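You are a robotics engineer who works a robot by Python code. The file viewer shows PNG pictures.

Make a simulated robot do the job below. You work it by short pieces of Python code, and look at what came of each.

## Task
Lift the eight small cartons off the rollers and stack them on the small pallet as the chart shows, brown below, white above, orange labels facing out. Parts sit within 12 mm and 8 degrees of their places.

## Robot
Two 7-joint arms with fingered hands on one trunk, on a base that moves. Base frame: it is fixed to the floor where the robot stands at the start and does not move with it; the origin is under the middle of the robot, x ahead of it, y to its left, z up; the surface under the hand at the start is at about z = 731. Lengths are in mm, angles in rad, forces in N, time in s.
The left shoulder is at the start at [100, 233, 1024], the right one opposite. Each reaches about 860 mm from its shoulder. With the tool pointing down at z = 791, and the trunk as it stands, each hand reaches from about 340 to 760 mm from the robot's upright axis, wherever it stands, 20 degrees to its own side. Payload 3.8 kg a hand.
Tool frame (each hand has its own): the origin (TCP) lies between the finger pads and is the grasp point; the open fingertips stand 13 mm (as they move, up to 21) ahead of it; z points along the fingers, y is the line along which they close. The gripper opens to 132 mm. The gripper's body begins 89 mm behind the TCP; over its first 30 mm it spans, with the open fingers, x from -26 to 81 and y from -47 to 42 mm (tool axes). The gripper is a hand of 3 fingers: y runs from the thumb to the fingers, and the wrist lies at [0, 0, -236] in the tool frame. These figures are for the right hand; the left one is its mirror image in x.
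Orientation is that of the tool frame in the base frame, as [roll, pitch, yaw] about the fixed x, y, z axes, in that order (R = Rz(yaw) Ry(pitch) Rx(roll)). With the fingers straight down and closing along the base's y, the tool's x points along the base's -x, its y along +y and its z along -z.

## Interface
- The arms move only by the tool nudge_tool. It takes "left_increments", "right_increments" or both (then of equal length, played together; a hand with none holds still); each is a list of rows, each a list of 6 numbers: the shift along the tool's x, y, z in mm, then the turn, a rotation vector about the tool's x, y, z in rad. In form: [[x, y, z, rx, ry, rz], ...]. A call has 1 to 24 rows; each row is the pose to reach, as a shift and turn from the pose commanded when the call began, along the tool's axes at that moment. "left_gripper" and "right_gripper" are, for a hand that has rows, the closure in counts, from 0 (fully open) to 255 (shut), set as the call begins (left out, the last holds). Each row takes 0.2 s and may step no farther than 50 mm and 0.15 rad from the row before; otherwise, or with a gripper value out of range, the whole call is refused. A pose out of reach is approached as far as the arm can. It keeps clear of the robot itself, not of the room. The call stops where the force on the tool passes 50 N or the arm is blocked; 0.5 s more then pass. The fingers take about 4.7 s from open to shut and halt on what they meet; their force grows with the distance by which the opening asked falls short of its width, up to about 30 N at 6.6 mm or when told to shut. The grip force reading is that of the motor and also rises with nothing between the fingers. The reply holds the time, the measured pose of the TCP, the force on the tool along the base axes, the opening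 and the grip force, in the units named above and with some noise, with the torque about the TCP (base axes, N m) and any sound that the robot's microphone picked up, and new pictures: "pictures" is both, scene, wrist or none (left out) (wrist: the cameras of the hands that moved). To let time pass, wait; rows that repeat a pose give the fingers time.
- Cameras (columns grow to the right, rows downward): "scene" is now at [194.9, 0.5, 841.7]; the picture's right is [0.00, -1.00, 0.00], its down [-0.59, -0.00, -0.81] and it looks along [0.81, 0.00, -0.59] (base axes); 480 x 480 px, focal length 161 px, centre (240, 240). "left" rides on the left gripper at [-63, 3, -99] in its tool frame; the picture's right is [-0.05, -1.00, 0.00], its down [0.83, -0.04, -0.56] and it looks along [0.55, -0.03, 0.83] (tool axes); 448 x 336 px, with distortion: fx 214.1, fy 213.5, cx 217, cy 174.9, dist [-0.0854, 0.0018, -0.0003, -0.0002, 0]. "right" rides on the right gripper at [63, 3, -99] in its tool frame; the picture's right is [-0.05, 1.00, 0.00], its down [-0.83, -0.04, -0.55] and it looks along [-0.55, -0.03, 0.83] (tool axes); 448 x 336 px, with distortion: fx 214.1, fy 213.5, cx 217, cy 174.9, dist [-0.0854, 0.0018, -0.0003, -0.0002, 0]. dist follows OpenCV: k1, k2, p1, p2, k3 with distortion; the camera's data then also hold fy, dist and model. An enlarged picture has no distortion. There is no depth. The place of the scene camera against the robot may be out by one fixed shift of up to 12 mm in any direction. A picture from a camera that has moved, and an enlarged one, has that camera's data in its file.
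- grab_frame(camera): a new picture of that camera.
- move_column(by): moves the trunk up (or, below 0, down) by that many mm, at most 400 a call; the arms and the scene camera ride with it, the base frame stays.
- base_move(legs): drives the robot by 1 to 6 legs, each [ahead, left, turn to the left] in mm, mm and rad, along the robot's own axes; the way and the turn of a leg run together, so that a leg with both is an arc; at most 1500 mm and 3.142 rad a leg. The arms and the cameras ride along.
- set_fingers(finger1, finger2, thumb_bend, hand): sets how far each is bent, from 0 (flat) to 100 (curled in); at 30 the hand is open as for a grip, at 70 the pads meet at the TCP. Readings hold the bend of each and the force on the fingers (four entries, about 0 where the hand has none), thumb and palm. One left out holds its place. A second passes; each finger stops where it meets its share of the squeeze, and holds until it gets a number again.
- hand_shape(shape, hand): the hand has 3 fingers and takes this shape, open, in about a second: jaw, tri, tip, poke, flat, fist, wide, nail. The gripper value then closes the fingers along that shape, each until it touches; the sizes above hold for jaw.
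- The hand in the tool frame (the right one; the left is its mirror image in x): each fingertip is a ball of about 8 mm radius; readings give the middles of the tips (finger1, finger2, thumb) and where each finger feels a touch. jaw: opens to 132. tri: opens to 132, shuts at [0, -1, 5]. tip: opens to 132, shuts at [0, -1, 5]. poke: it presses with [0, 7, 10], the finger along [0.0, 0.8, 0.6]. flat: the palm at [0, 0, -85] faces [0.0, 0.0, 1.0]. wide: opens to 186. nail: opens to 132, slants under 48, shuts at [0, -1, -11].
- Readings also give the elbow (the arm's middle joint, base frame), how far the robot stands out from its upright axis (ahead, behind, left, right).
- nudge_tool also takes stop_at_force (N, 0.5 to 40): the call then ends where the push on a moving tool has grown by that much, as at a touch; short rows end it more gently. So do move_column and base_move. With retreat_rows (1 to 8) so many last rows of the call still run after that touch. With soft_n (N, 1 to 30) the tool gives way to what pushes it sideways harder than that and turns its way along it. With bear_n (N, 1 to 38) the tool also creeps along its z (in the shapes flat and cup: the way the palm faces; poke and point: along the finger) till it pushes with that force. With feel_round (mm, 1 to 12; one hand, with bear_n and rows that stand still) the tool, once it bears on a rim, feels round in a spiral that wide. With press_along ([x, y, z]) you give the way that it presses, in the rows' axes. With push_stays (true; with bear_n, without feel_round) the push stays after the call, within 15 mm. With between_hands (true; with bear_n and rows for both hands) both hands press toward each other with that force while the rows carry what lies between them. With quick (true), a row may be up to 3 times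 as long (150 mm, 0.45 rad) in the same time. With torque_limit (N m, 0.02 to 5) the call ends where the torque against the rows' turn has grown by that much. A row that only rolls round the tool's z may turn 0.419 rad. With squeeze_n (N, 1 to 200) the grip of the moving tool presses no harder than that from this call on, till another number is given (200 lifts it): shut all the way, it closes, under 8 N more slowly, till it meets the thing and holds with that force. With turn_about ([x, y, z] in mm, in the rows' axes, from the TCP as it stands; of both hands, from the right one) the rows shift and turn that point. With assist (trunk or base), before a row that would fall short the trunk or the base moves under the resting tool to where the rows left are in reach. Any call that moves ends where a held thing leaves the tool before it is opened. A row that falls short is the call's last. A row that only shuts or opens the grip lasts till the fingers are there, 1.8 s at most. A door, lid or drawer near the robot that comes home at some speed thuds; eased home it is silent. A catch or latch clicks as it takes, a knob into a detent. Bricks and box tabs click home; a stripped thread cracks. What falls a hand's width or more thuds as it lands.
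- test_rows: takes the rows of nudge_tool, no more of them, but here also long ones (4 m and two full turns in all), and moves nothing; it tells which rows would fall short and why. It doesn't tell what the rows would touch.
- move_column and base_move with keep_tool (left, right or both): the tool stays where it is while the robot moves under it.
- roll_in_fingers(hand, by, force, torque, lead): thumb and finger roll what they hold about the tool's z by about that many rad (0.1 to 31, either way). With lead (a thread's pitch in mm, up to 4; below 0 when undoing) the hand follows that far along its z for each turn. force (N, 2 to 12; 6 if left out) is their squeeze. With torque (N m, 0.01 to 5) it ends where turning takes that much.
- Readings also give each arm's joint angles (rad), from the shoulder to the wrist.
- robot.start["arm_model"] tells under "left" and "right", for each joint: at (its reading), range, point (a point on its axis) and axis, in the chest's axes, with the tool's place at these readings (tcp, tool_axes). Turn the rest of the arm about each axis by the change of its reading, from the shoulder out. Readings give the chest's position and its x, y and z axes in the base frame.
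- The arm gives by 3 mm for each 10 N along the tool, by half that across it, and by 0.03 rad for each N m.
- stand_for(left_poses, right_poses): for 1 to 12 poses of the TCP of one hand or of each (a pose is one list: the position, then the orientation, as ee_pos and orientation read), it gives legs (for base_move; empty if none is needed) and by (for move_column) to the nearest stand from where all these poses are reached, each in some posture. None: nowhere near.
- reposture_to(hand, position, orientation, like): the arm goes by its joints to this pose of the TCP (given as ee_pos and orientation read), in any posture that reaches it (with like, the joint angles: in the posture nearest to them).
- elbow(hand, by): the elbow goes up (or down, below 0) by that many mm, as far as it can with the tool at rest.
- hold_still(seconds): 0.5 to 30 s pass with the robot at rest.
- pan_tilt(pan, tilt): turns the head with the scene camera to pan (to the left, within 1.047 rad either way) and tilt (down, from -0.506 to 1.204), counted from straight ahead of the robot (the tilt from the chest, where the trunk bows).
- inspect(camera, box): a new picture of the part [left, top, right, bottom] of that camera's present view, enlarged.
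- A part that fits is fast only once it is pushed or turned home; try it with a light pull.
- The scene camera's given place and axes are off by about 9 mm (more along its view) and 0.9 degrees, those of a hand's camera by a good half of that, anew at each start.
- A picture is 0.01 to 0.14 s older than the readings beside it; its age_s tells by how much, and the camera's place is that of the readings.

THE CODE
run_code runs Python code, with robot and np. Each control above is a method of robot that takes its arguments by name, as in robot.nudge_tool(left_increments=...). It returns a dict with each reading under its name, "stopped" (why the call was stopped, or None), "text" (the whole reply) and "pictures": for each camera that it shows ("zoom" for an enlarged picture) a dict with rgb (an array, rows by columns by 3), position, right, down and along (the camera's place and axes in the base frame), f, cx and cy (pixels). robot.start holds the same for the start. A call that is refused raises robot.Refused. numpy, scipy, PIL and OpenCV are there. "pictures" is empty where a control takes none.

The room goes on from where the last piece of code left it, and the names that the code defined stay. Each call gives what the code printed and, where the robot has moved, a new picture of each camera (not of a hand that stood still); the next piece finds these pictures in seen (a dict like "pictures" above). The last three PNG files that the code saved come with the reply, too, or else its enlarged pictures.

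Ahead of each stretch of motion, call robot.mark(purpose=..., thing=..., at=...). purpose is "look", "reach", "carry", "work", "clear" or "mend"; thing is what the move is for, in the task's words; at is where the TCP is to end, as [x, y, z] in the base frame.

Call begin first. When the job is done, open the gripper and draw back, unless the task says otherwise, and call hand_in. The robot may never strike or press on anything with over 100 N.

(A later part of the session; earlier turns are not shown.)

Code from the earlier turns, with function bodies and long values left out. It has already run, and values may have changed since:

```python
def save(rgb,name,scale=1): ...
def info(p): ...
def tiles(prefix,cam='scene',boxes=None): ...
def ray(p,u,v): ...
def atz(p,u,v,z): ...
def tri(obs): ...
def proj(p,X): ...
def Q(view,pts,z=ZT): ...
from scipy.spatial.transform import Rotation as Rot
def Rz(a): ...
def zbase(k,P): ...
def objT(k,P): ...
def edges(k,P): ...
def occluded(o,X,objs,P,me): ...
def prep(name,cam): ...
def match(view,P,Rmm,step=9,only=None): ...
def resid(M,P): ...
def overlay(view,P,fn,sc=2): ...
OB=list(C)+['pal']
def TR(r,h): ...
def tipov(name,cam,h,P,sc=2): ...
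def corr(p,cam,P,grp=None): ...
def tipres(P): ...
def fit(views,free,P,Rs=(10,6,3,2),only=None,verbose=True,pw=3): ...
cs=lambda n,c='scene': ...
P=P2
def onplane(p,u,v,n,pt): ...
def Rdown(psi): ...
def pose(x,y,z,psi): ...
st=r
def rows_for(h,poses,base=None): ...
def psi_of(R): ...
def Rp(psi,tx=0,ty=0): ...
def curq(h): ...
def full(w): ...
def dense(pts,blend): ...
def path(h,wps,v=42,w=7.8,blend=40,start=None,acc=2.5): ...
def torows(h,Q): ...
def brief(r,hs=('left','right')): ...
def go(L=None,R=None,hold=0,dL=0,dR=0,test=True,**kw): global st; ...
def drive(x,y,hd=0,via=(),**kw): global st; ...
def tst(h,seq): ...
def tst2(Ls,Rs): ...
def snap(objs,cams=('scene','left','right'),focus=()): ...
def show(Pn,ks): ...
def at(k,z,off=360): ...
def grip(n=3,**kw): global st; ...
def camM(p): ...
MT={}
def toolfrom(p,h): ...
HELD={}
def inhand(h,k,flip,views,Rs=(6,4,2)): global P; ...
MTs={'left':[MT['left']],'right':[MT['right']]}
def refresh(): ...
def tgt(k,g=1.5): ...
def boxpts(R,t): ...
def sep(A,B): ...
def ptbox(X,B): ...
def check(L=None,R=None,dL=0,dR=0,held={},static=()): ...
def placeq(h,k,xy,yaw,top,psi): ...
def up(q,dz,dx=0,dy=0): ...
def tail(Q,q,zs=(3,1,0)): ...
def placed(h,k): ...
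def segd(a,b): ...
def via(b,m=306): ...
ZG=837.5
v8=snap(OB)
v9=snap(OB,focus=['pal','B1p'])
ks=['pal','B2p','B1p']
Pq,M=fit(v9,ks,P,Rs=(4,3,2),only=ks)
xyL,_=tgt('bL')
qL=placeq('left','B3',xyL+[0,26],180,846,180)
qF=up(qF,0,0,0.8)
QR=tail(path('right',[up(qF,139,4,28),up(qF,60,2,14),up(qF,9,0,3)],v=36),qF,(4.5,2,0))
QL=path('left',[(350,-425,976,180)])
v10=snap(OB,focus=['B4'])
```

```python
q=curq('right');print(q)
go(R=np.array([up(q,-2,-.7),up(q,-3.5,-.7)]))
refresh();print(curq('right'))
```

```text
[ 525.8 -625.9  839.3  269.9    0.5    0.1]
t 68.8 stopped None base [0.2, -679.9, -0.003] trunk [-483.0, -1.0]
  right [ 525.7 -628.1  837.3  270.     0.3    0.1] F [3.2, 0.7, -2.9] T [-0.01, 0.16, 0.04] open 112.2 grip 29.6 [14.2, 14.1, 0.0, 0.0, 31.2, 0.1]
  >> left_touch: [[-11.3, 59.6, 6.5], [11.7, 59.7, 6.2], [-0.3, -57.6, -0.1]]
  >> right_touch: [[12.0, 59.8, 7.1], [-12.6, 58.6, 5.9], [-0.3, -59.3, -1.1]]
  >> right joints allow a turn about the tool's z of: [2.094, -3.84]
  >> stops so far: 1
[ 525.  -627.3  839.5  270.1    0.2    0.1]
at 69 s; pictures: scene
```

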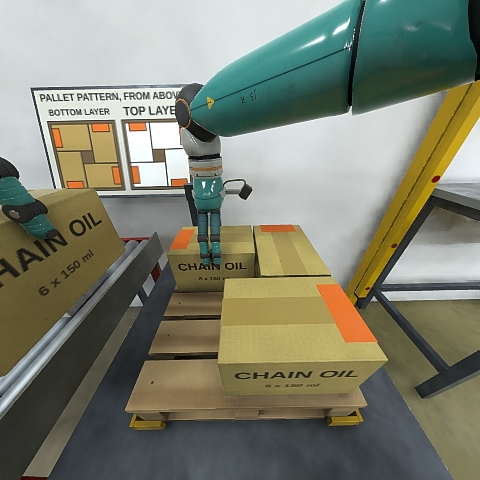

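```python
def refresh():
    if st.get('_ref'): return
    for h in('left','right'):
        p=robot.grab_frame(camera=h)['pictures'][h]
        R0,t0=TR(st,h);MTs[h].append((R0.T@camM(p),R0.T@(p['position']-t0)))
        MT[h]=(Rot.from_matrix([m[0] for m in MTs[h]]).mean().as_matrix(),np.mean([m[1] for m in MTs[h]],0))
        R,t=toolfrom(p,h);st[h+'_ee_pos']=((t+t0)/2).tolist();st[h+'_orientation']=Rot.from_matrix([R,R0]).mean().as_euler('xyz').tolist()
    st['_ref']=True
HELD[('right','B4')]=(Rdown(0).T@Rz(np.pi),np.array([-.7,0,-9.5]));placed('right','B4')
HELD[('left','B3')]=(Rdown(0).T,np.array([-1.4,.6,-10.5]))
qL=placeq('left','B3',np.array([xyL[0],-571.]),180,844.5,180);print(qL)
q=curq('right');bx,by,_=st['robot x, y, heading']
S3=(-90,-165)
QR=path('right',[up(q,70),(bx+P['W1'][0]-S3[0],by+P['W1'][1]-S3[1]-90,915,271.5)],blend=30)
QL=tail(path('left',[up(qL,120,-16,22),up(qL,50,-8,10),up(qL,10,-2,2)],v=36),qL,(5.5,2.5,0))
assert check(QL,QR,dR=3,dL=7,held={'left':'B3'},static=['W1','B1p','B2p','B4p'])>2
robot.mark(purpose='carry',thing='brown carton, left place of the bottom layer',at=qL[:3].tolist())
go(L=QL,R=QR,dR=3,dL=7,hold=1,right_gripper=0)
refresh();v11=snap(OB,focus=['pal']);inhand('left','B3',0,v11)
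ks=['B4p'];Pq,M=fit(v11,ks,P,Rs=(4,3,2),only=ks);show(Pq,ks)
```

```text
B4 placed [ 525.  -626.6   90.1]
[ 367.3 -571.6  834.   180.     0.     0. ]
rows 19 {('B3', 'W1'): (28.6, 7.0), ('leftF', 'B2p'): (4.6, 19.0), ('B3', 'B2p'): (28.6, 17.0), ('B3', 'B4p'): (6.2, 19.0), ('rightF', 'B4p'): (3.8, 3.0)}
t 75.4 stopped None base [0.2, -679.9, -0.003] trunk [-483.0, -1.0]
  left [ 364.5 -571.5  838.2  180.     0.1   -0. ] F [-3.4, 2.0, -0.1] T [0.01, 0.0, -0.01] open 112.7 grip 30.1 [15.1, 14.8, 0.0, 0.0, 29.2, 0.0]
  right [ 551.9 -850.   911.5  271.4    0.     0.2] F [-0.3, 0.4, -0.1] T [-0.03, 0.02, -0.03] open 131.7 grip 0.0 [0.0, 0.0, 0.1, 0.1, 0.0, 0.1]
  >> left_touch: [[-11.7, 60.1, 6.0], [12.0, 61.0, 7.0], [0.5, -57.8, -1.2]]
  >> left joints allow a turn about the tool's z of: [2.793, -3.316]
  >> right joints allow a turn about the tool's z of: [2.269, -3.665]
  >> stops so far: 1
n 275 med 0.23
left B3 world [ 366.4 -570.4 -179.8  848.4    0.2   -0. ] in tool [ -1.6   0.5 -10.9] [ 0.   0.1 -0.1]
n 289 med 0.21
B4p [524.01, -625.55, 89.98]
at 75 s; pictures: scene, right, left, 211_zoom.png
```

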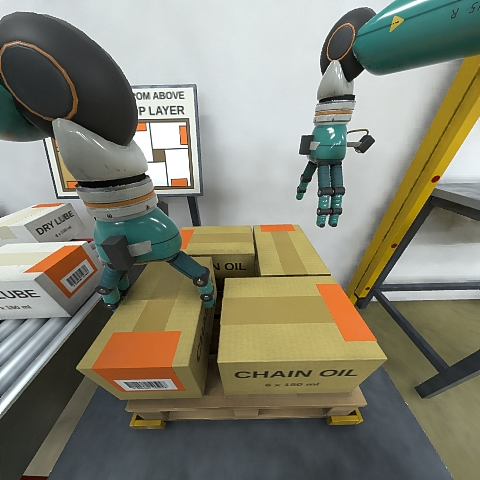

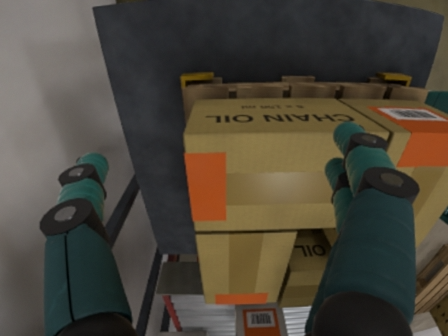

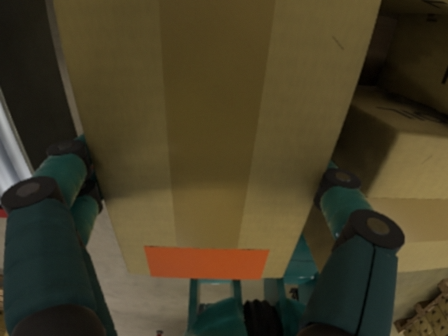

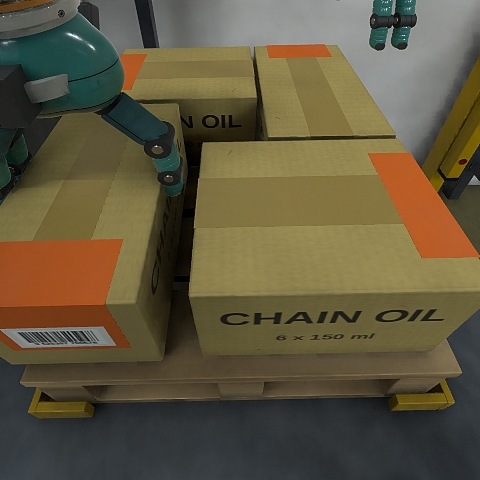

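```python
P['B4p']=Pq['B4p'];placed('left','B3');P['B3p']=np.array([366.0,-570.5,180.1])
def tiltpath(c,top):
    w=[]
    for th in (4,8,12,16,20,25,30,35):
        a=np.radians(th);cl=np.interp(th,[0,12,20,35],[0,-1.5,-1,0])
        w.append((c[0],c[1]+74*(1-np.cos(a))+5*np.sin(a)+cl,top-11+np.interp(th,[0,8,16,35],[0,7,7,-9]),180,th,0))
    return path('left',w,w=6,blend=3)
QL=tiltpath(P['B3p'],849)
assert check(QL,None,dL=3,static=['W1','B1p','B2p','B4p','B3p'])>1.5
robot.mark(purpose='work',thing='brown carton, slide it home on the left place',at=[366,-590,829])
go(L=QL,dL=3,left_gripper=0)
refresh();v12=snap(OB,focus=['pal'])
ks=['B3p'];Pq,M=fit(v12,ks,P,Rs=(4,3,2),only=ks);show(Pq,ks)
R,t=TR(st,'left');tips=np.array(st['left_fingertips'])@R.T+t;print(tips)
```

```text
B3 placed [ 366.2 -570.7 -179.9]
rows 11 {('leftF', 'B2p'): (4.9, 0.0), ('leftF', 'B3p'): (2.3, 0.0)}
t 80.3 stopped None base [0.2, -679.9, -0.003] trunk [-482.0, -1.0]
  left [ 364.8 -552.5  825.2  179.7   34.6    0.2] F [0.7, 0.5, -0.3] T [0.02, -0.01, -0.02] open 131.7 grip 0.1 [0.0, 0.1, 0.1, 0.0, 0.1, 0.0]
  >> left joints allow a turn about the tool's z of: [2.269, -3.665]
  >> stops so far: 1
n 416 med 0.27
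B3p [366.26, -571.13, 180.29]
[[ 377.4 -495.3  779.5]
 [ 352.5 -495.2  779.5]
 [ 363.9 -617.5  865.1]]
at 80 s; pictures: scene, left, 220_zoom.png
```

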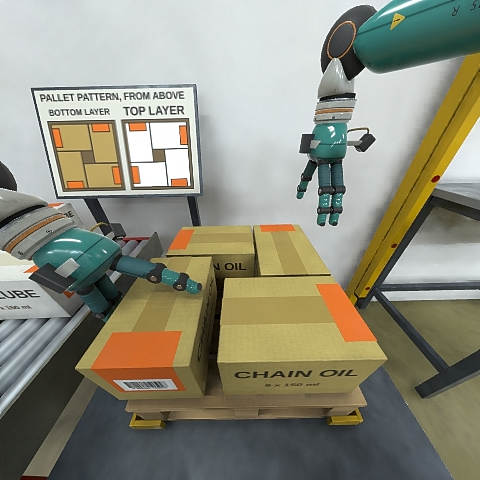

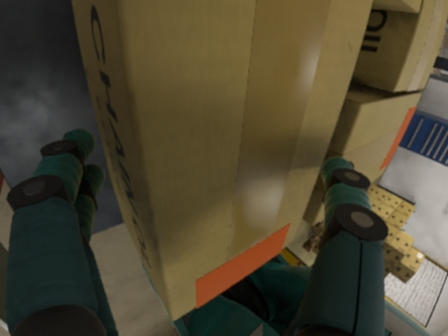

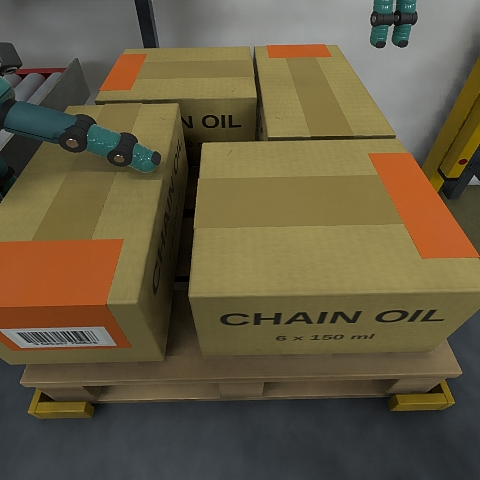

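```python
P['B3p']=Pq['B3p'];q=curq('left')
go(L=path('left',[up(q,2,1.3,-7),up(q,2,2,-37.5)],v=5,blend=2),stop_at_force=22)
P['B3p'][1]-=26
refresh();v13=snap(OB,focus=['pal'])
ks=['pal','B1p','B2p','B3p','B4p'];Pq,M=fit(v13,ks,P,Rs=(8,5,3,2),only=ks);show(Pq,ks)
overlay(v13[1],Pq,'a.png')
```

```text
t 82.8 stopped None base [0.2, -679.9, -0.003] trunk [-482.0, -1.0]
  left [ 369.4 -589.1  827.   179.7   34.4    0.1] F [-0.5, 3.7, -1.2] T [0.12, -0.03, -0.01] open 131.4 grip 0.1 [1.7, 1.9, 0.1, 0.0, 0.0, 0.0]
  >> left_touch: [[-10.7, 66.9, 8.9], [11.3, 68.2, 9.1], -]
  >> left joints allow a turn about the tool's z of: [2.269, -3.665]
  >> stops so far: 1
n 1460 med 0.22
pal [430.97, -690.15, 0.12, 740.22]
B1p [493.6, -780.35, -0.28]
B2p [338.79, -749.86, -89.86]
B3p [366.22, -598.96, 179.16]
B4p [523.6, -625.3, 90.13]
at 83 s; pictures: scene, left, a.png
```

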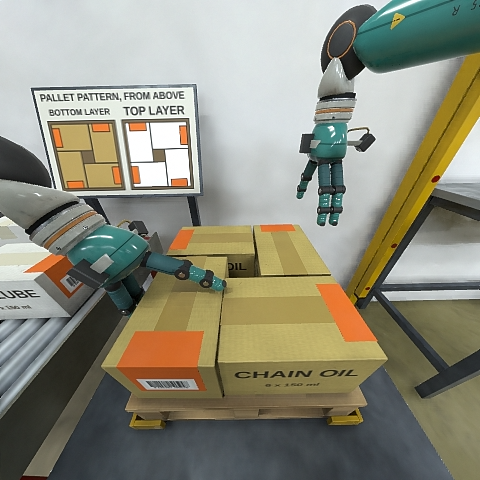

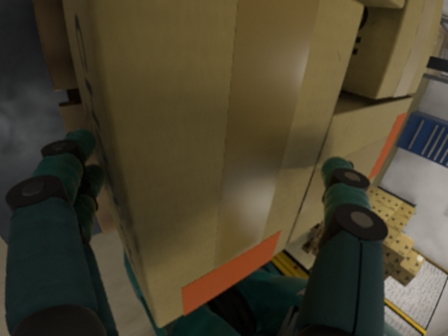

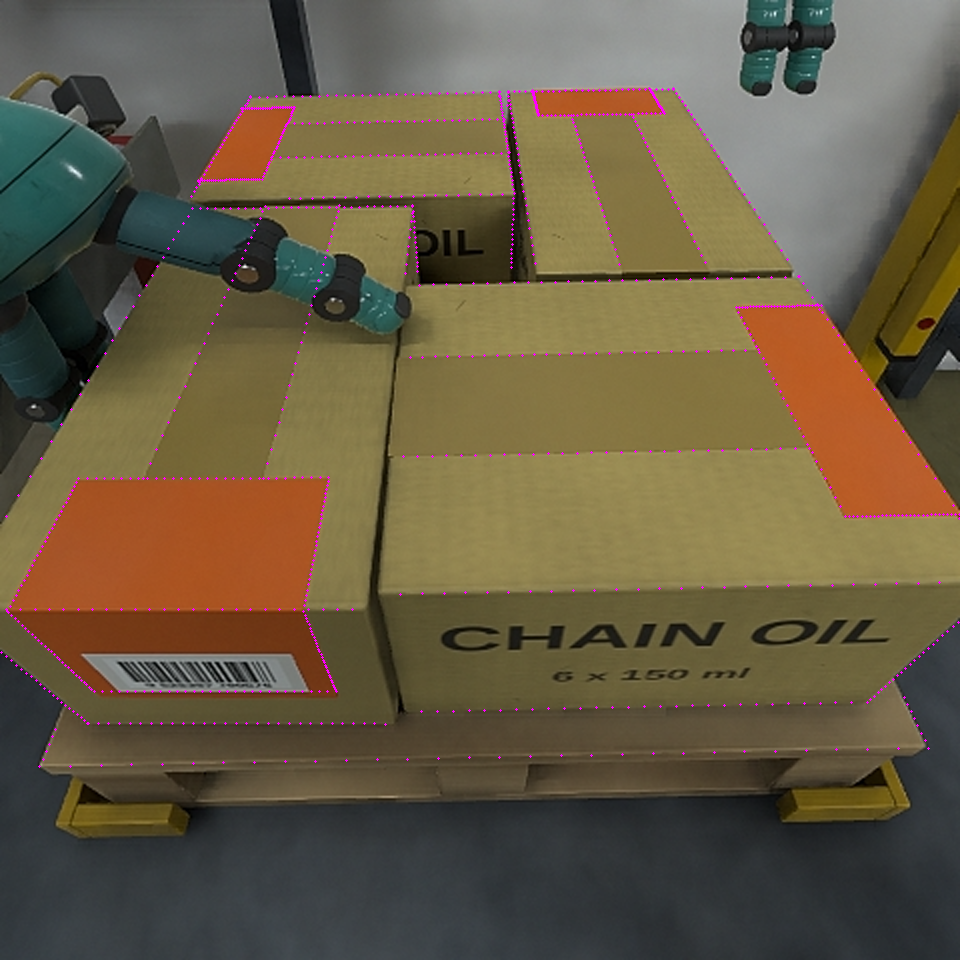

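```python
for k in ks[1:]:P[k]=Pq[k]
P['pal']=np.array([431.1,-689.3,0.1,739.8]);px,py=P['pal'][:2]
BOT=['B1p','B2p','B3p','B4p']
q=curq('left');bx,by,_=st['robot x, y, heading']
QL=path('left',[q+[0,22,15,0,-2,0],(370,-500,900,195,20,0),(bx+P['W2'][0]-S3[0],by+P['W2'][1]-S3[1],910,269.75,0,0)],blend=25)
check(QL,None,static=BOT+['W1'])
robot.mark(purpose='clear',thing='brown carton',at=QL[-1][:3].tolist())
go(L=QL)
robot.mark(purpose='reach',thing='two nearer white cartons',at=[462,-244,838])
drive(*S3,via=via(S3))
refresh();v14=snap(OB,focus=['W1','W2','W3'])
ks=['W1','W2','W3','W4'];Pq,M=fit(v14,ks,P,Rs=(4,3,2),only=ks);show(Pq,ks)
```

```text
rows 16 {('leftF', 'B2p'): (8.5, 0.0), ('leftF', 'B3p'): (-0.2, 0.0)}
t 86.3 stopped None base [0.2, -679.9, -0.003] trunk [-482.0, -1.0]
  left [ 378.1 -275.1  907.9  269.8   -0.     0.5] F [-0.5, -0.9, 0.4] T [-0.01, 0.02, 0.01] open 131.8 grip 0.1 [0.1, 0.1, 0.1, 0.0, 0.0, 0.0]
  >> left joints allow a turn about the tool's z of: [3.491, -2.269]
  >> stops so far: 1
via (np.float64(551.4050860825282), (-125, -470))
t 91.7 stopped None base [-91.8, -170.4, -0.008] trunk [-482.0, 0.0]
  left [289.1 234.7 908.9 269.7   0.    0.5] F [0.0, -1.1, 0.1] T [0.01, 0.03, 0.01] open 131.8 grip 0.0 [0.1, 0.1, 0.1, 0.0, 0.1, 0.0]
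  right [ 463.6 -342.1  913.3  271.3    0.     0.2] F [0.1, 0.7, -0.3] T [0.02, 0.0, 0.01] open 131.7 grip 0.1 [0.0, 0.0, 0.1, 0.0, 0.0, 0.0]
  >> stops so far: 1
n 1593 med 0.32
W1 [462.25, -243.18, -88.54]
W2 [290.54, 242.58, -90.48]
W3 [694.99, -11.28, 7.97]
W4 [644.03, 209.82, 144.93]
at 92 s; pictures: scene, right, left, 239_zoom.png, 240_zoom.png, 241_zoom.png
```

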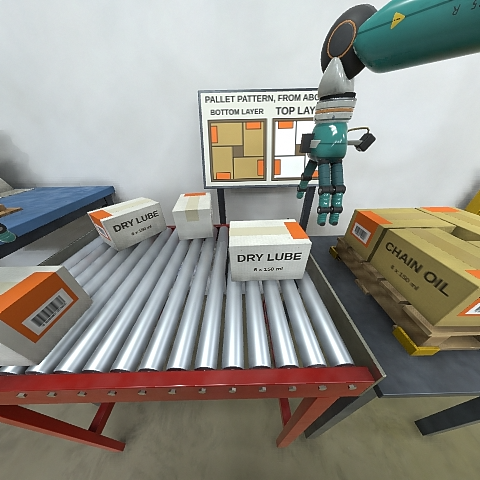

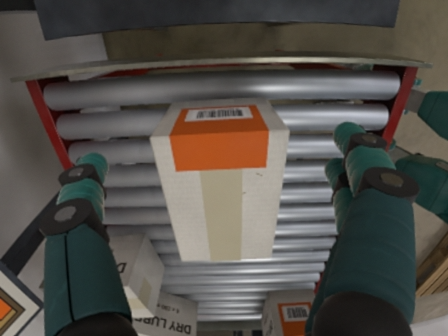

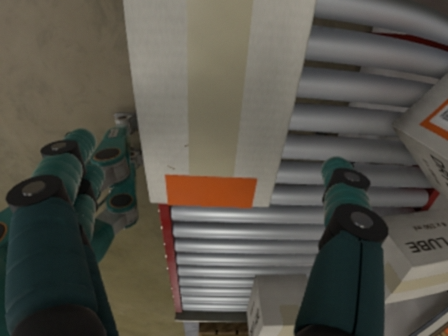

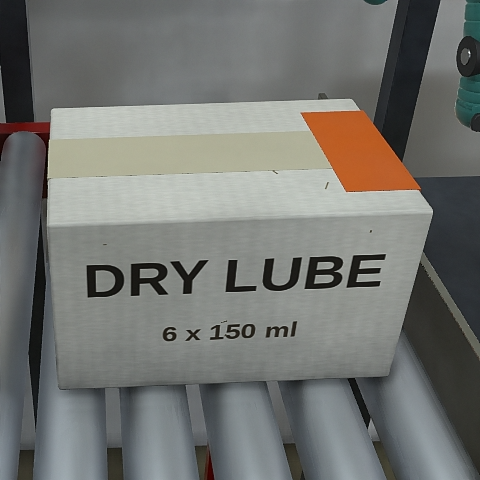

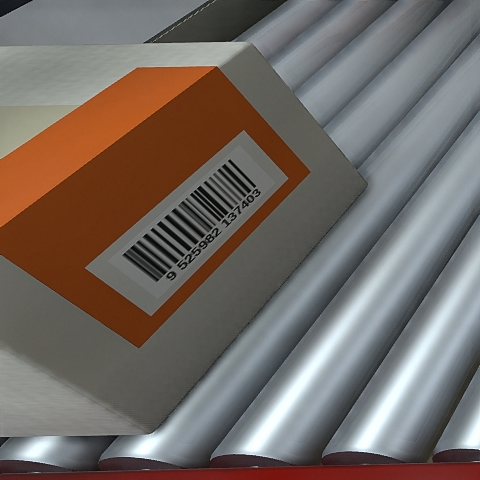

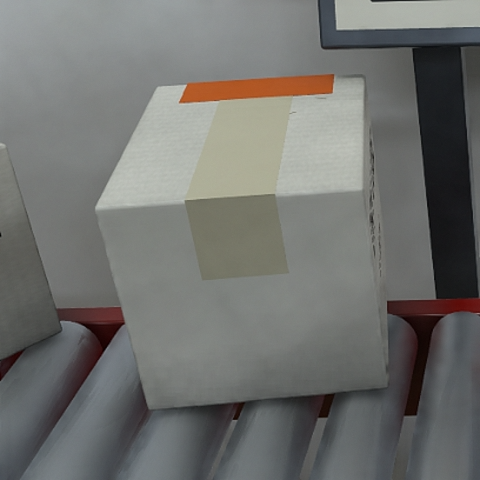

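```python
for k in ks:P[k]=Pq[k]
QL=path('left',[at('W2',885),at('W2',ZG)],v=20);QR=path('right',[at('W1',900),at('W1',ZG)],v=26,blend=30)
dL=len(QR)-len(QL)
assert check(QL,QR,dL=dL,static=ks)>0
go(L=QL,R=QR,dL=dL)
assert abs(st['left_force'][2])<4 and abs(st['right_force'][2])<4
grip(n=4,left_gripper=255,right_gripper=255)
assert 108<st['left_opening']<120 and 108<st['right_opening']<120
refresh()
for h,k in(('left','W2'),('right','W1')):
    R,t=TR(st,h);Rc,tc=objT(k,P);HELD[(h,k)]=(R.T@Rc,R.T@(tc-t));print(HELD[(h,k)][1])
ql,qr=curq('left'),curq('right')
QL=path('left',[up(ql,50),up(ql,140,20,-40)],v=28);QR=path('right',[up(qr,50),up(qr,140,-30,-25)],v=28)
robot.mark(purpose='carry',thing='two white cartons',at=[*tgt('tF')[0],947])
go(L=QL,R=QR)
refresh();v15=snap(OB);inhand('left','W2',0,v15);inhand('right','W1',0,v15)
```

```text
rows 8 {('leftF', 'W2'): (2.7, 8.0), ('rightF', 'W1'): (2.7, 8.0)}
t 94.3 stopped None base [-91.8, -170.1, -0.008] trunk [-482.0, 0.0]
  left [292.5 242.3 838.5 269.6   0.   -0. ] F [-0.5, 0.7, 1.3] T [-0.06, 0.01, 0.01] open 131.8 grip 0.1 [0.1, 0.1, 0.1, 0.0, 0.0, 0.0]
  right [ 463.5 -241.4  842.1  271.3    0.     0.2] F [0.2, 1.0, -0.1] T [-0.01, 0.0, 0.02] open 131.7 grip 0.1 [0.0, 0.1, 0.1, 0.0, 0.0, 0.1]
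  >> left joints allow a turn about the tool's z of: [3.491, -2.443]
  >> right joints allow a turn about the tool's z of: [2.269, -3.84]
  >> stops so far: 1
t 96.0 stopped None base [-91.8, -170.1, -0.008] trunk [-482.0, 0.0]
  left [292.6 242.4 838.7 269.6  -0.    0. ] F [0.4, 0.0, -0.1] T [-0.04, 0.04, 0.01] open 115.0 grip 29.8 [14.4, 14.5, 0.1, 0.0, 29.3, 0.1]
  right [ 464.9 -243.1  843.3  271.2    0.3   -0. ] F [-1.4, 0.5, 0.9] T [-0.02, -0.07, -0.01] open 114.8 grip 30.2 [14.9, 14.5, 0.1, 0.0, 28.8, 0.0]
  >> left_mean force: [-0.13, -0.03, 0.2]
  >> left_touch: [[-12.5, 59.0, 5.8], [11.8, 60.6, 6.0], [-0.1, -57.8, -0.7]]
  >> right_mean force: [-1.17, -0.26, 0.01]
  >> right_touch: [[11.8, 59.6, 5.9], [-12.0, 59.8, 5.8], [-0.4, -58.4, 0.0]]
  >> left joints allow a turn about the tool's z of: [3.491, -2.443]
  >> right joints allow a turn about the tool's z of: [2.269, -3.84]
  >> stops so far: 1
[  0.4   1.4 -10.2]
[ 0.3  1.6 -6.9]
t 98.0 stopped None base [-91.8, -170.1, -0.008] trunk [-482.0, 0.0]
  left [313.2 203.8 978.6 269.6   0.   -0. ] F [-0.5, 0.2, -8.4] T [0.02, 0.02, 0.0] open 115.1 grip 30.0 [14.7, 14.9, 0.1, 0.0, 29.5, 0.1]
  right [ 433.5 -267.9  982.2  271.2    0.2   -0. ] F [-0.1, -0.3, -9.1] T [-0.02, 0.02, -0.03] open 115.0 grip 30.0 [14.7, 14.4, 0.0, 0.0, 29.1, 0.1]
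  >> left_touch: [[-12.4, 58.9, 6.1], [10.8, 59.3, 6.3], [0.4, -58.2, -1.8]]
  >> right_touch: [[11.6, 59.3, 6.1], [-11.8, 60.0, 6.6], [0.4, -58.0, -0.4]]
  >> left joints allow a turn about the tool's z of: [3.665, -2.269]
  >> right joints allow a turn about the tool's z of: [2.094, -3.84]
  >> stops so far: 1
n 126 med 0.38
left W2 world [312.4 202.3 -90.4 987.3  -0.2  -0.9] in tool [ 1.1  0.3 -8.6] [-0.1  0.8  0.2]
n 220 med 0.5
right W1 world [ 434.6 -268.7  -88.6  988.9   -0.4    0.2] in tool [ 0.7 -0.2 -6. ] [-0.6 -0.3 -0.1]
at 98 s; pictures: scene, right, left
```

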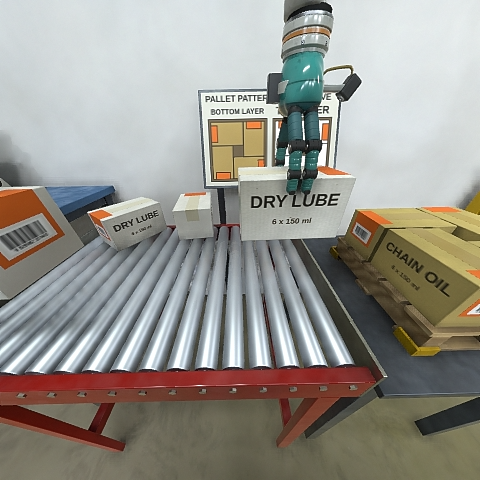

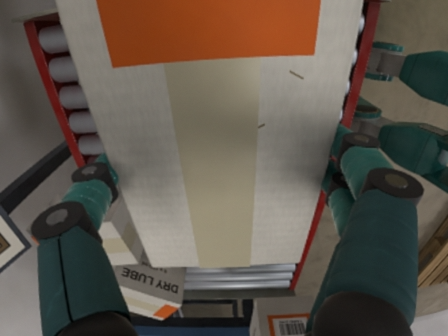

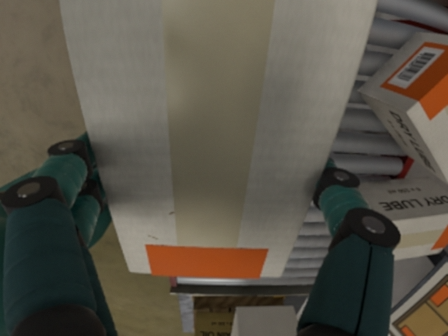

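```python
drive(15,-690,via=via((15,-690),303))
refresh();v16=snap(OB,focus=['pal']);inhand('left','W2',0,v16);inhand('right','W1',0,v16)
ks=['pal']+BOT;Pq,M=fit(v16,ks,P,Rs=(4,3,2),only=ks);show(Pq,ks)
qF=placeq('left','W2',*tgt('tF'),954.5,270);qF[4:]=0;print(qF)
qR=placeq('right','W1',*tgt('tR'),954.5,180);qR[4:]=0;print(qR)
QL=tail(path('left',[up(qF,33),up(qF,9)],v=42,blend=60),qF,(5,2.5,0))
QR=path('right',[(480,-905,982,240),(355,-910,980,180)])
check(QL,QR,held={'left':'W2','right':'W1'},static=BOT)
print(robot.test_rows(left_increments=torows('left',QL),right_increments=torows('right',np.vstack([QR]+[QR[-1]]*24)[:len(QL)]))['text'])
```

```text
via (np.float64(562.4391157962648), (-120, -490))
t 103.5 stopped None base [18.0, -692.1, 0.007] trunk [-482.0, 0.0]
  left [ 414.3 -311.5  977.8  270.7   -0.1   -0. ] F [-0.4, -0.1, -8.4] T [-0.02, -0.01, 0.01] open 115.1 grip 29.0 [14.7, 14.8, 0.0, 0.0, 29.5, 0.0]
  right [ 543.7 -780.8  982.   272.3    0.1    0.2] F [-0.4, -0.3, -7.9] T [0.0, 0.01, -0.01] open 114.9 grip 30.7 [15.0, 14.4, 0.0, 0.0, 29.4, 0.0]
  >> left_touch: [[-11.4, 59.4, 6.3], [11.9, 58.9, 5.3], [-0.4, -58.6, -2.1]]
  >> right_touch: [[12.4, 59.5, 5.7], [-11.8, 61.1, 5.8], [-0.2, -58.0, -0.7]]
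  >> stops so far: 1
n 83 med 0.43
left W2 world [ 414.3 -313.5  -89.4  987.2   -0.5   -0.7] in tool [ 1.3  0.1 -8.7] [-0.4  0.6  0. ]
n 261 med 0.4
right W1 world [ 543.4 -781.3  -87.6  988.4   -0.4    0.7] in tool [ 0.8 -0.3 -5.9] [-0.5 -0.9 -0.1]
n 1241 med 0.23
pal [431.08, -689.95, 0.12, 740.26]
B1p [493.04, -780.48, -0.31]
B2p [338.74, -750.54, -89.94]
B3p [366.16, -599.19, 179.2]
B4p [522.92, -625.27, 90.19]
[ 523.8 -750.4  945.9  270.     0.     0. ]
[ 369.3 -781.6  948.6  179.9    0.     0. ]
rows 17 {('W2', 'B1p'): (-5.3, 17.0), ('W2', 'B2p'): (29.5, 8.75), ('W2', 'B3p'): (7.6, 17.0), ('W2', 'B4p'): (-5.8, 17.0), ('W2', 'W1'): (11.2, 12.25), ('W1', 'B1p'): (28.1, 13.0), ('W1', 'B2p'): (26.3, 17.0), ('W1', 'B3p'): (31.7, 0.0), ('W1', 'B4p'): (29.6, 0.0), ('W1', 'W2'): (11.2, 12.25)}
every row is in reach
left fingertips at the last pose, as now bent (base frame): [[460.0, -739.0, 942.0], [460.0, -763.0, 941.0], [588.0, -751.0, 943.0]]
right fingertips at the last pose, as now bent (base frame): [[343.0, -845.0, 976.0], [367.0, -845.0, 976.0], [355.0, -974.0, 976.0]]
at 104 s; pictures: scene, right, left, 262_zoom.png
```

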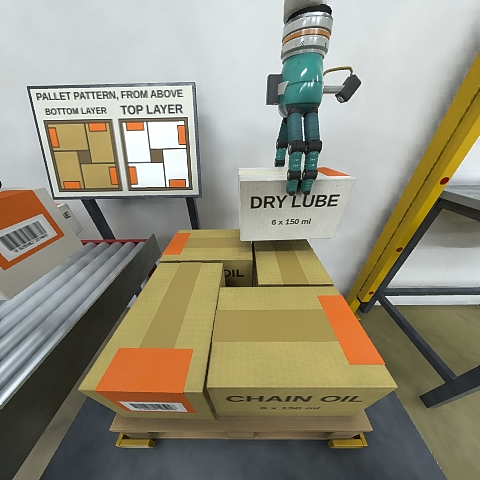

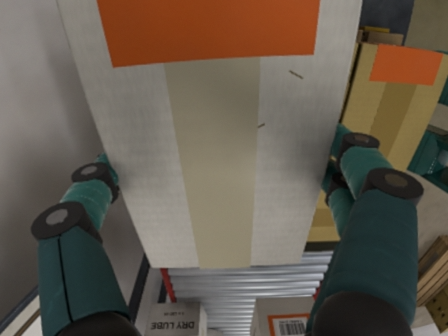

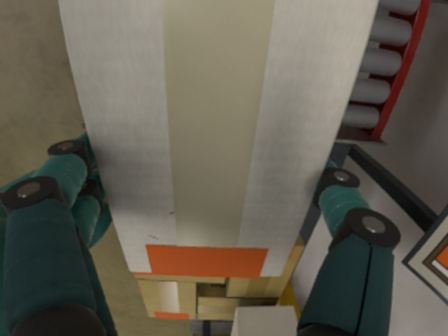

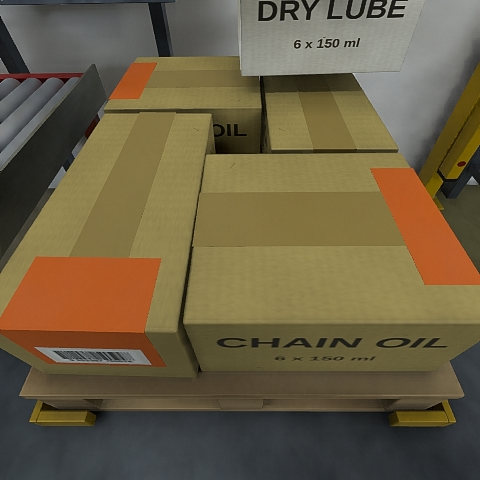

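```python
for k in BOT:P[k]=Pq[k]
qF=up(qF,0.5,0.5,0)
QL=tail(path('left',[up(qF,33),up(qF,9)],v=42,blend=60),qF,(5,2.5,0))
QR=path('right',[(470,-930,982,240),(348,-950,980,180)])
check(QL,QR,held={'left':'W2','right':'W1'},static=[])
robot.mark(purpose='carry',thing='white carton, far place of the top layer',at=qF[:3].tolist())
go(L=QL,R=QR,hold=1)
refresh();v17=snap(OB);inhand('left','W2',0,v17);print(tgt('tF'))
```

```text
rows 17 {('W2', 'W1'): (43.0, 13.0), ('W1', 'W2'): (43.0, 13.0)}
t 107.8 stopped None base [18.3, -692.5, 0.007] trunk [-482.0, 0.0]
  left [ 524.4 -750.5  949.6  270.3   -0.    -0.1] F [2.5, -0.2, -2.1] T [-0.03, 0.11, -0.01] open 114.5 grip 29.7 [14.0, 14.1, 0.0, 0.1, 30.6, 0.1]
  right [ 348.1 -951.4  980.3  180.    -0.1   -0.1] F [-0.6, -1.1, -8.7] T [-0.01, 0.01, -0.02] open 114.9 grip 29.2 [15.0, 14.5, 0.0, 0.0, 29.6, 0.1]
  >> left_touch: [[-12.1, 58.7, 6.4], [11.7, 58.7, 5.8], [-0.3, -59.3, -1.6]]
  >> right_touch: [[11.2, 60.2, 5.9], [-12.3, 60.2, 6.5], [0.0, -57.9, -0.7]]
  >> left joints allow a turn about the tool's z of: [4.014, -1.92]
  >> right joints allow a turn about the tool's z of: [0.175, -5.76]
  >> stops so far: 1
n 63 med 0.17
left W2 world [ 525.2 -751.2  -88.6  958.5   -0.8    0.5] in tool [-0.6 -1.7 -8.7] [-0.8 -0.3 -1.2]
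(array([ 523.6, -751.8]), -90)
at 108 s; pictures: scene, right, left
```

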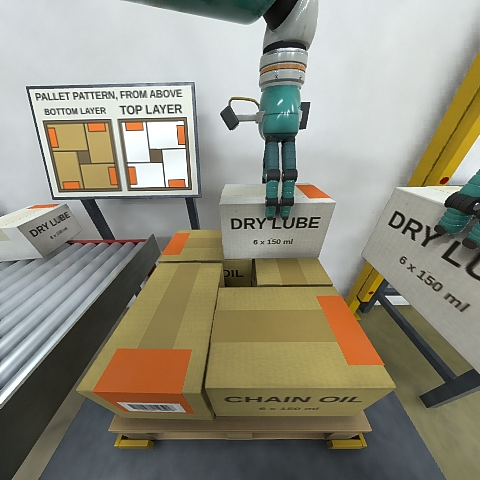

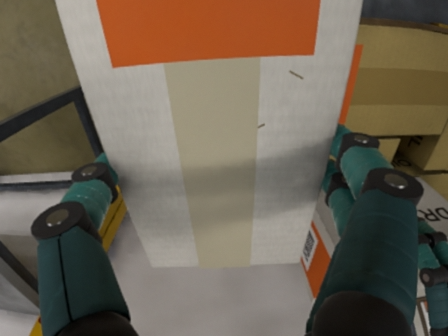

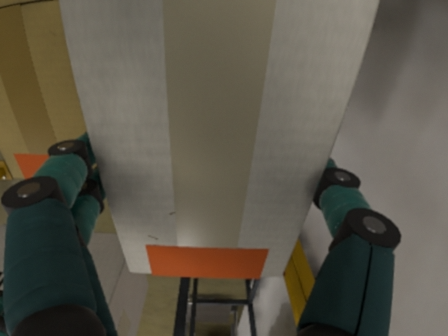

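```python
HELD[('left','W2')]=(Rdown(0).T,np.array([1.,0,-8.7]));placed('left','W2')
HELD[('right','W1')]=(Rdown(0).T,np.array([.8,-.2,-6.]))
qR=placeq('right','W1',*tgt('tR'),955,180);print(qR)
q=curq('left');bx,by,_=st['robot x, y, heading'];S4=(65,30)
QL=path('left',[up(q,65),(bx+P['W4'][0]-S4[0]-15,by+P['W4'][1]-S4[1]-40,1005,312),(bx+P['W4'][0]-S4[0],by+P['W4'][1]-S4[1],930,325)],blend=30)
QR=tail(path('right',[up(qR,31,-17,-8),up(qR,9,-4,0)],v=32),qR,(5,2.5,0))
check(QL,QR,dL=3,dR=8,held={'right':'W1'},static=['W2p'])
robot.mark(purpose='carry',thing='white carton, right place of the top layer',at=qR[:3].tolist())
go(L=QL,R=QR,dL=3,dR=8,hold=1,left_gripper=0)
refresh();v18=snap(OB,focus=['W2p']);inhand('right','W1',0,v18);print(tgt('tR'))
ks=['W2p'];Pq,M=fit(v18,ks,P,Rs=(4,3,2),only=ks);show(Pq,ks)
```

```text
W2 placed [ 524.  -752.2  -89.8]
[ 369.4 -781.6  949.   180.     0.     0. ]
rows 19 {('leftF', 'W2p'): (4.5, 3.0), ('W1', 'W2p'): (5.2, 17.0)}
t 115.2 stopped None base [18.3, -692.5, 0.007] trunk [-482.0, 0.0]
  left [ 599.2 -513.2  928.1  324.6   -0.1    0.2] F [0.2, 0.8, -0.7] T [-0.01, 0.0, -0.01] open 132.0 grip 0.0 [0.0, 0.0, 0.0, 0.0, 0.1, 0.1]
  right [ 368.3 -780.2  951.1  179.9   -0.    -0. ] F [2.3, -1.3, -0.3] T [0.05, 0.01, 0.0] open 112.7 grip 29.6 [14.2, 14.0, 0.0, 0.0, 29.0, 0.0]
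  >> right_touch: [[11.9, 58.5, 5.8], [-12.1, 59.6, 6.4], [0.2, -59.0, -0.8]]
  >> left joints allow a turn about the tool's z of: [4.538, -1.396]
  >> right joints allow a turn about the tool's z of: [0.524, -6.109]
  >> stops so far: 1
n 250 med 0.35
right W1 world [ 368.9 -780.9  180.3  959.4   -0.7    0.3] in tool [ 0.2 -1.  -7.5] [-0.7 -0.3 -0.4]
(array([ 368.6, -781.8]), 180)
n 215 med 0.45
W2p [524.64, -752.24, -90.22]
at 115 s; pictures: scene, right, left, 280_zoom.png
```

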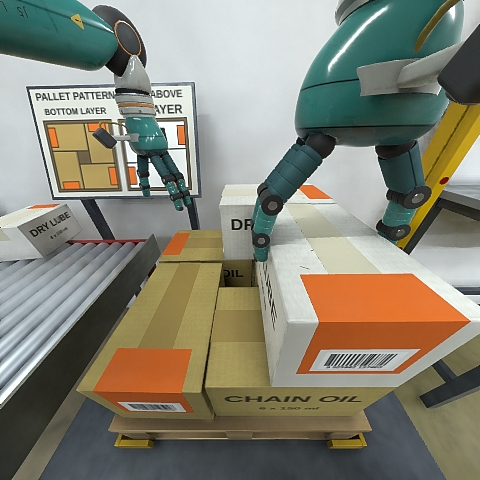

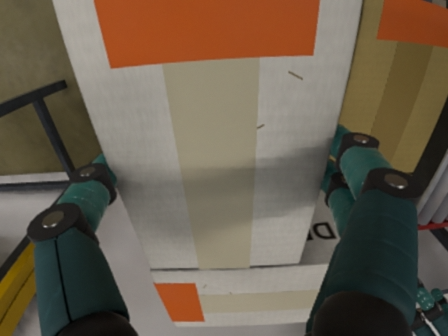

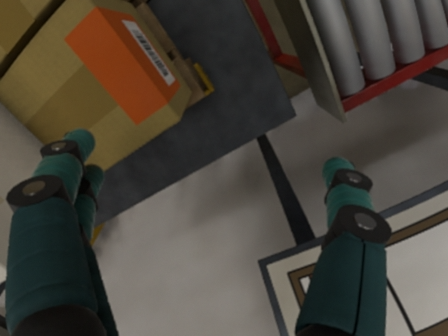

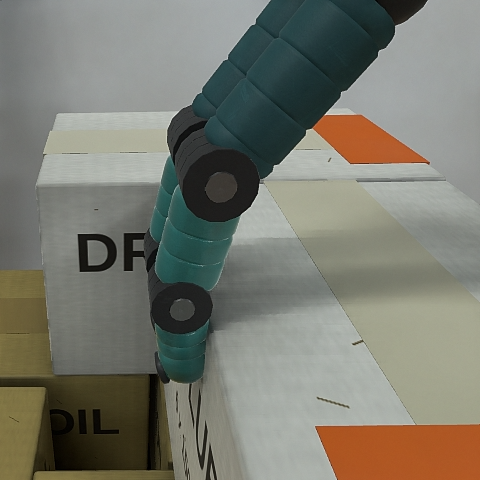

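```python
P['W2p']=Pq['W2p'];placed('right','W1')
q=curq('right');bx,by,_=st['robot x, y, heading']
QR=path('right',[up(q,62),(bx+600,by-48,1010,188,0,-14)],blend=30)
check(None,QR,dR=3,static=['W1p','W2p'])
robot.mark(purpose='clear',thing='white carton',at=QR[-1][:3].tolist())
go(R=QR,dR=3,right_gripper=0)
refresh();v19=snap(OB,focus=['W2p','W1p'])
ks=['W1p','W2p'];Pq,M=fit(v19,ks,P,Rs=(4,3,2),only=ks);show(Pq,ks)
for k in ks:P[k]=Pq[k]
robot.mark(purpose='reach',thing='last two white cartons',at=[695,-11,838])
drive(*S4,via=via(S4,303))
refresh();v20=snap(OB,focus=['W3','W4'])
ks=['W3','W4'];Pq,M=fit(v20,ks,P,Rs=(4,3,2),only=ks);show(Pq,ks)
```

```text
W1 placed [ 368.5 -781.  -179.7]
rows 13 {('rightF', 'W1p'): (4.5, 0.0), ('rightF', 'W2p'): (35.4, 11.75)}
t 120.2 stopped None base [18.3, -692.5, 0.007] trunk [-482.0, 0.0]
  right [ 617.1 -741.1 1007.5  187.8    0.1  -13.9] F [0.0, 0.0, 0.3] T [-0.05, -0.03, 0.0] open 132.0 grip 0.1 [0.0, 0.0, 0.0, 0.1, 0.0, 0.0]
  >> right joints allow a turn about the tool's z of: [0.698, -5.411]
  >> stops so far: 1
n 690 med 0.47
W1p [369.1, -781.52, -180.12]
W2p [525.23, -752.36, -89.96]
via (np.float64(874.8587113742549), (-205, -370))
t 127.5 stopped None base [63.2, 26.4, 0.007] trunk [-482.0, 0.0]
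  left [645.7 202.1 930.6 324.5  -0.1   0.2] F [0.5, -0.1, 0.0] T [0.02, -0.01, -0.01] open 132.0 grip 0.1 [0.1, 0.0, 0.1, 0.0, 0.1, 0.0]
  right [ 663.9  -26.3 1007.2  187.8    0.1  -13.9] F [0.3, 0.1, -0.1] T [0.03, -0.02, 0.0] open 132.0 grip 0.1 [0.0, 0.0, 0.0, 0.0, 0.0, 0.0]
  >> stops so far: 1
n 1094 med 0.27
W3 [695.07, -11.93, 7.94]
W4 [644.15, 209.12, 144.72]
at 128 s; pictures: scene, right, left, 290_zoom.png, 297_zoom.png, 298_zoom.png
```

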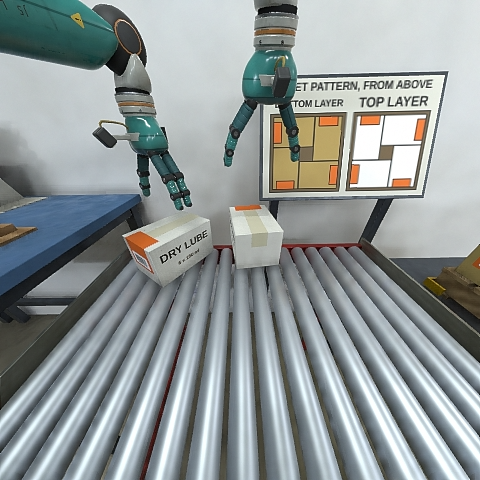

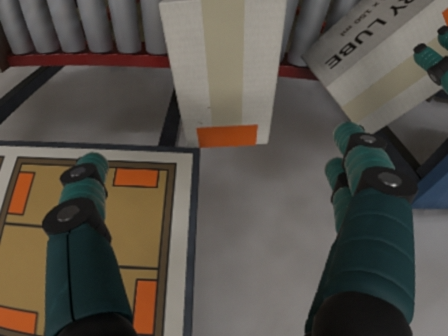

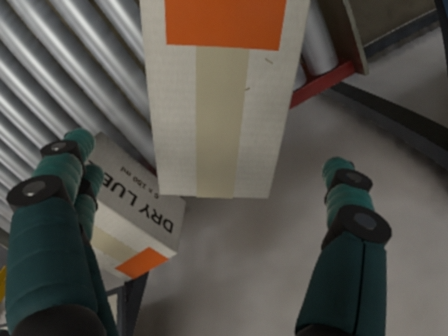

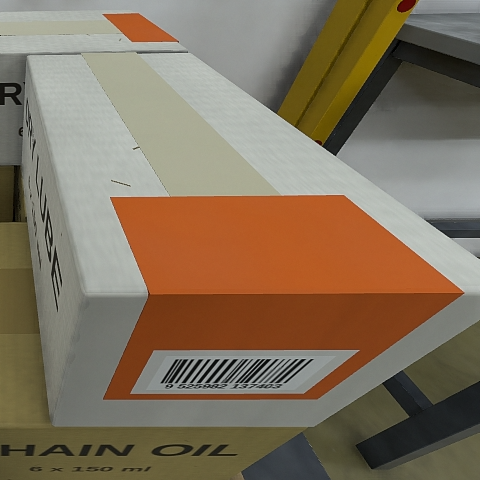

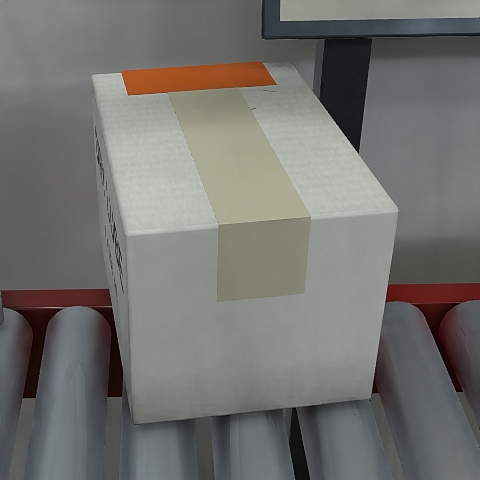

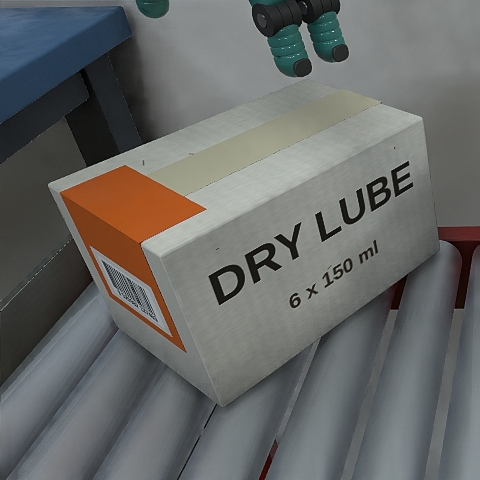

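```python
for k in ks:P[k]=Pq[k]
nmR=[v for v in v20 if v[1]=='right'][0][0]
print('chart corner',tri([(cs(nmR,'right'),200,148),(cs(v20[1][0]),261.5,37.5),(cs('s5_scene'),116/2,391/2)]))
def g3(z): 
    a=np.radians(P['W3'][2]);return (P['W3'][0]-1.3*np.cos(a),P['W3'][1]-1.3*np.sin(a),z,P['W3'][2]+180,0,-14)
QL=path('left',[at('W4',876,180)],v=20);QR=path('right',[g3(905),g3(876)],v=34,blend=30)
go(L=QL,R=QR,dL=len(QR)-len(QL))
refresh()
QL=path('left',[at('W4',865,180),at('W4',ZG,180)],v=16);QR=path('right',[g3(866),g3(ZG)],v=16)
assert check(QL,QR,static=ks)>0
go(L=QL,R=QR)
assert abs(st['left_force'][2])<4 and abs(st['right_force'][2])<4
grip(n=4,left_gripper=255,right_gripper=255)
refresh()
for h,k in(('left','W4'),('right','W3')):
    R,t=TR(st,h);Rc,tc=objT(k,P);HELD[(h,k)]=(R.T@Rc,R.T@(tc-t));print(HELD[(h,k)][1])
```

```text
chart corner (array([768.6, -39.1, 874.5]), [1.2, 2.5, 2.9])
t 129.9 stopped None base [63.3, 26.5, 0.007] trunk [-482.0, 0.0]
  left [644.6 209.8 875.5 324.5   0.    0.2] F [1.6, -0.2, 0.1] T [-0.01, -0.02, -0.01] open 132.0 grip 0.0 [0.1, 0.1, 0.0, 0.1, 0.0, 0.0]
  right [692.9 -12.1 877.6 187.8   0.1 -13.9] F [0.1, -0.5, 1.2] T [0.01, 0.01, -0.03] open 132.0 grip 0.0 [0.1, 0.0, 0.1, 0.0, 0.0, 0.0]
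  >> left joints allow a turn about the tool's z of: [4.538, -1.396]
  >> right joints allow a turn about the tool's z of: [1.047, -5.236]
  >> stops so far: 1
rows 5 {('leftF', 'W4'): (2.7, 5.0), ('rightF', 'W3'): (1.6, 5.0), ('rightF', 'W4'): (37.6, 3.0)}
t 131.4 stopped None base [63.3, 26.5, 0.007] trunk [-482.0, 0.0]
  left [642.5 209.3 839.2 325.2   0.    0.2] F [-0.2, -0.4, 0.0] T [-0.03, 0.02, -0.04] open 132.0 grip 0.0 [0.1, 0.1, 0.0, 0.1, 0.0, 0.0]
  right [695.1 -13.2 837.8 188.4   0.1 -14. ] F [-0.5, 0.4, 0.2] T [-0.04, 0.02, 0.02] open 132.0 grip 0.1 [0.0, 0.1, 0.0, 0.1, 0.1, 0.1]
  >> left joints allow a turn about the tool's z of: [4.538, -1.396]
  >> right joints allow a turn about the tool's z of: [0.873, -5.236]
  >> stops so far: 1
t 133.1 stopped None base [63.3, 26.5, 0.007] trunk [-482.0, 0.0]
  left [643.  209.6 839.5 325.2  -0.    0.2] F [2.8, 1.8, 1.2] T [0.01, 0.0, 0.0] open 114.6 grip 30.4 [14.0, 14.5, 0.0, 0.0, 30.4, 0.0]
  right [695.2 -13.2 837.7 188.4   0.  -14. ] F [-0.4, -0.4, 0.3] T [0.06, 0.01, 0.03] open 114.7 grip 29.8 [15.4, 14.5, 0.0, 0.0, 29.6, 0.0]
  >> left_mean force: [0.83, 0.52, 0.06]
  >> left_touch: [[-11.2, 58.2, 6.1], [10.9, 58.7, 5.8], [0.3, -59.5, 0.2]]
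  >> right_mean force: [-0.17, -0.02, -0.07]
  >> right_touch: [[12.3, 59.1, 6.0], [-10.8, 58.6, 5.3], [0.0, -60.0, 2.0]]
  >> left joints allow a turn about the tool's z of: [4.538, -1.396]
  >> right joints allow a turn about the tool's z of: [0.873, -5.236]
  >> stops so far: 1
[  1.   -0.2 -10.8]
[ -2.7   0.  -11.6]
at 133 s; pictures: scene, right, left
```

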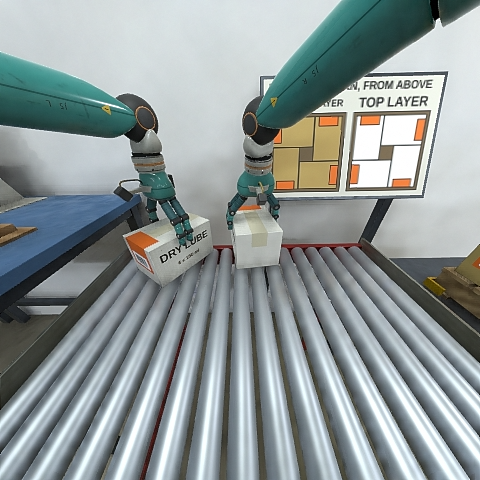

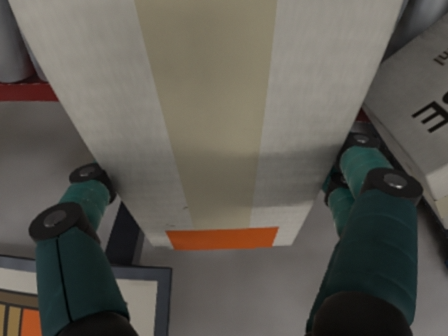

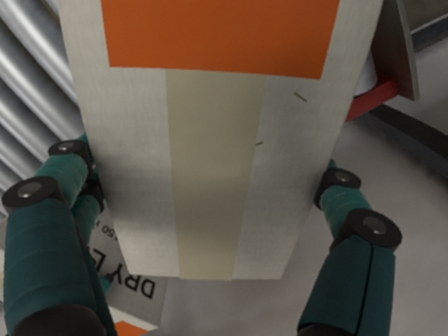

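```python
ql,qr=curq('left'),curq('right');bx,by,_=st['robot x, y, heading']
q1=up(qr,10,-62,0)
QR=np.vstack([up(qr,4),up(qr,8,-3),up(qr,9,-16),up(qr,9,-37),q1,path('right',[up(qr,45,-125,8)+[0,0,0,14,0,0],(bx+395,by+45,980,270,0,-14)],v=38,start=q1,acc=1.3)])
QR=np.vstack([QR[:-1],QR[-2]*.3+QR[-1]*.7,QR[-1]])
QL=path('left',[up(ql,40,-5,8),(bx+545,by+270,950,300),(bx+515,by+325,978,235)],v=32)
m=check(QL,QR,held={'left':'W4','right':'W3'})
for q in QR[:9]:
    Rt=Rp(*q[3:]);Rr,tr=HELD[('right','W3')];X=boxpts(Rt@Rr,q[:3]+Rt@tr);print(X[:,0].max().round(),X[:,2].max().round(),end=' | ')
assert m>20
robot.mark(purpose='carry',thing='last two white cartons',at=[*tgt('tN')[0],947])
go(L=QL,R=QR)
refresh();v21=snap(OB);inhand('left','W4',1,v21);inhand('right','W3',1,v21)
```

```text
rows 18 {('rightF', 'W4'): (37.7, 0.0)}
792.0 853.0 | 789.0 857.0 | 776.0 858.0 | 755.0 858.0 | 730.0 859.0 | 714.0 870.0 | 690.0 887.0 | 672.0 900.0 | 658.0 912.0 | t 137.8 stopped None base [63.3, 26.5, 0.007] trunk [-482.0, 0.0]
  left [580.5 350.8 978.2 234.6  -0.3  -0.1] F [0.3, -0.1, -7.4] T [0.01, 0.0, -0.02] open 114.4 grip 30.5 [14.9, 15.5, 0.1, 0.1, 30.1, 0.1]
  right [456.2  73.  980.9 269.5   0.1 -13.8] F [0.5, -0.2, -8.4] T [-0.01, 0.02, -0.01] open 114.5 grip 29.7 [15.8, 14.6, 0.1, 0.0, 29.8, 0.0]
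  >> left_touch: [[-11.1, 58.4, 5.8], [12.2, 58.5, 5.3], [0.3, -58.9, -1.6]]
  >> right_touch: [[11.8, 59.1, 6.2], [-10.5, 58.7, 5.6], [0.5, -58.9, -0.1]]
  >> left joints allow a turn about the tool's z of: [2.967, -2.967]
  >> right joints allow a turn about the tool's z of: [2.793, -4.363]
  >> stops so far: 1
n 158 med 0.28
left W4 world [579.2 350.4  54.2 987.7   0.   -0.2] in tool [ 0.6  0.3 -9.8] [ 0.1 -0.2  0.3]
n 185 med 0.51
right W3 world [457.8  72.3  88.4 990.4   0.    0.4] in tool [ -1.8  -0.6 -12. ] [ 0.  14.3  1.1]
at 138 s; pictures: scene, right, left
```

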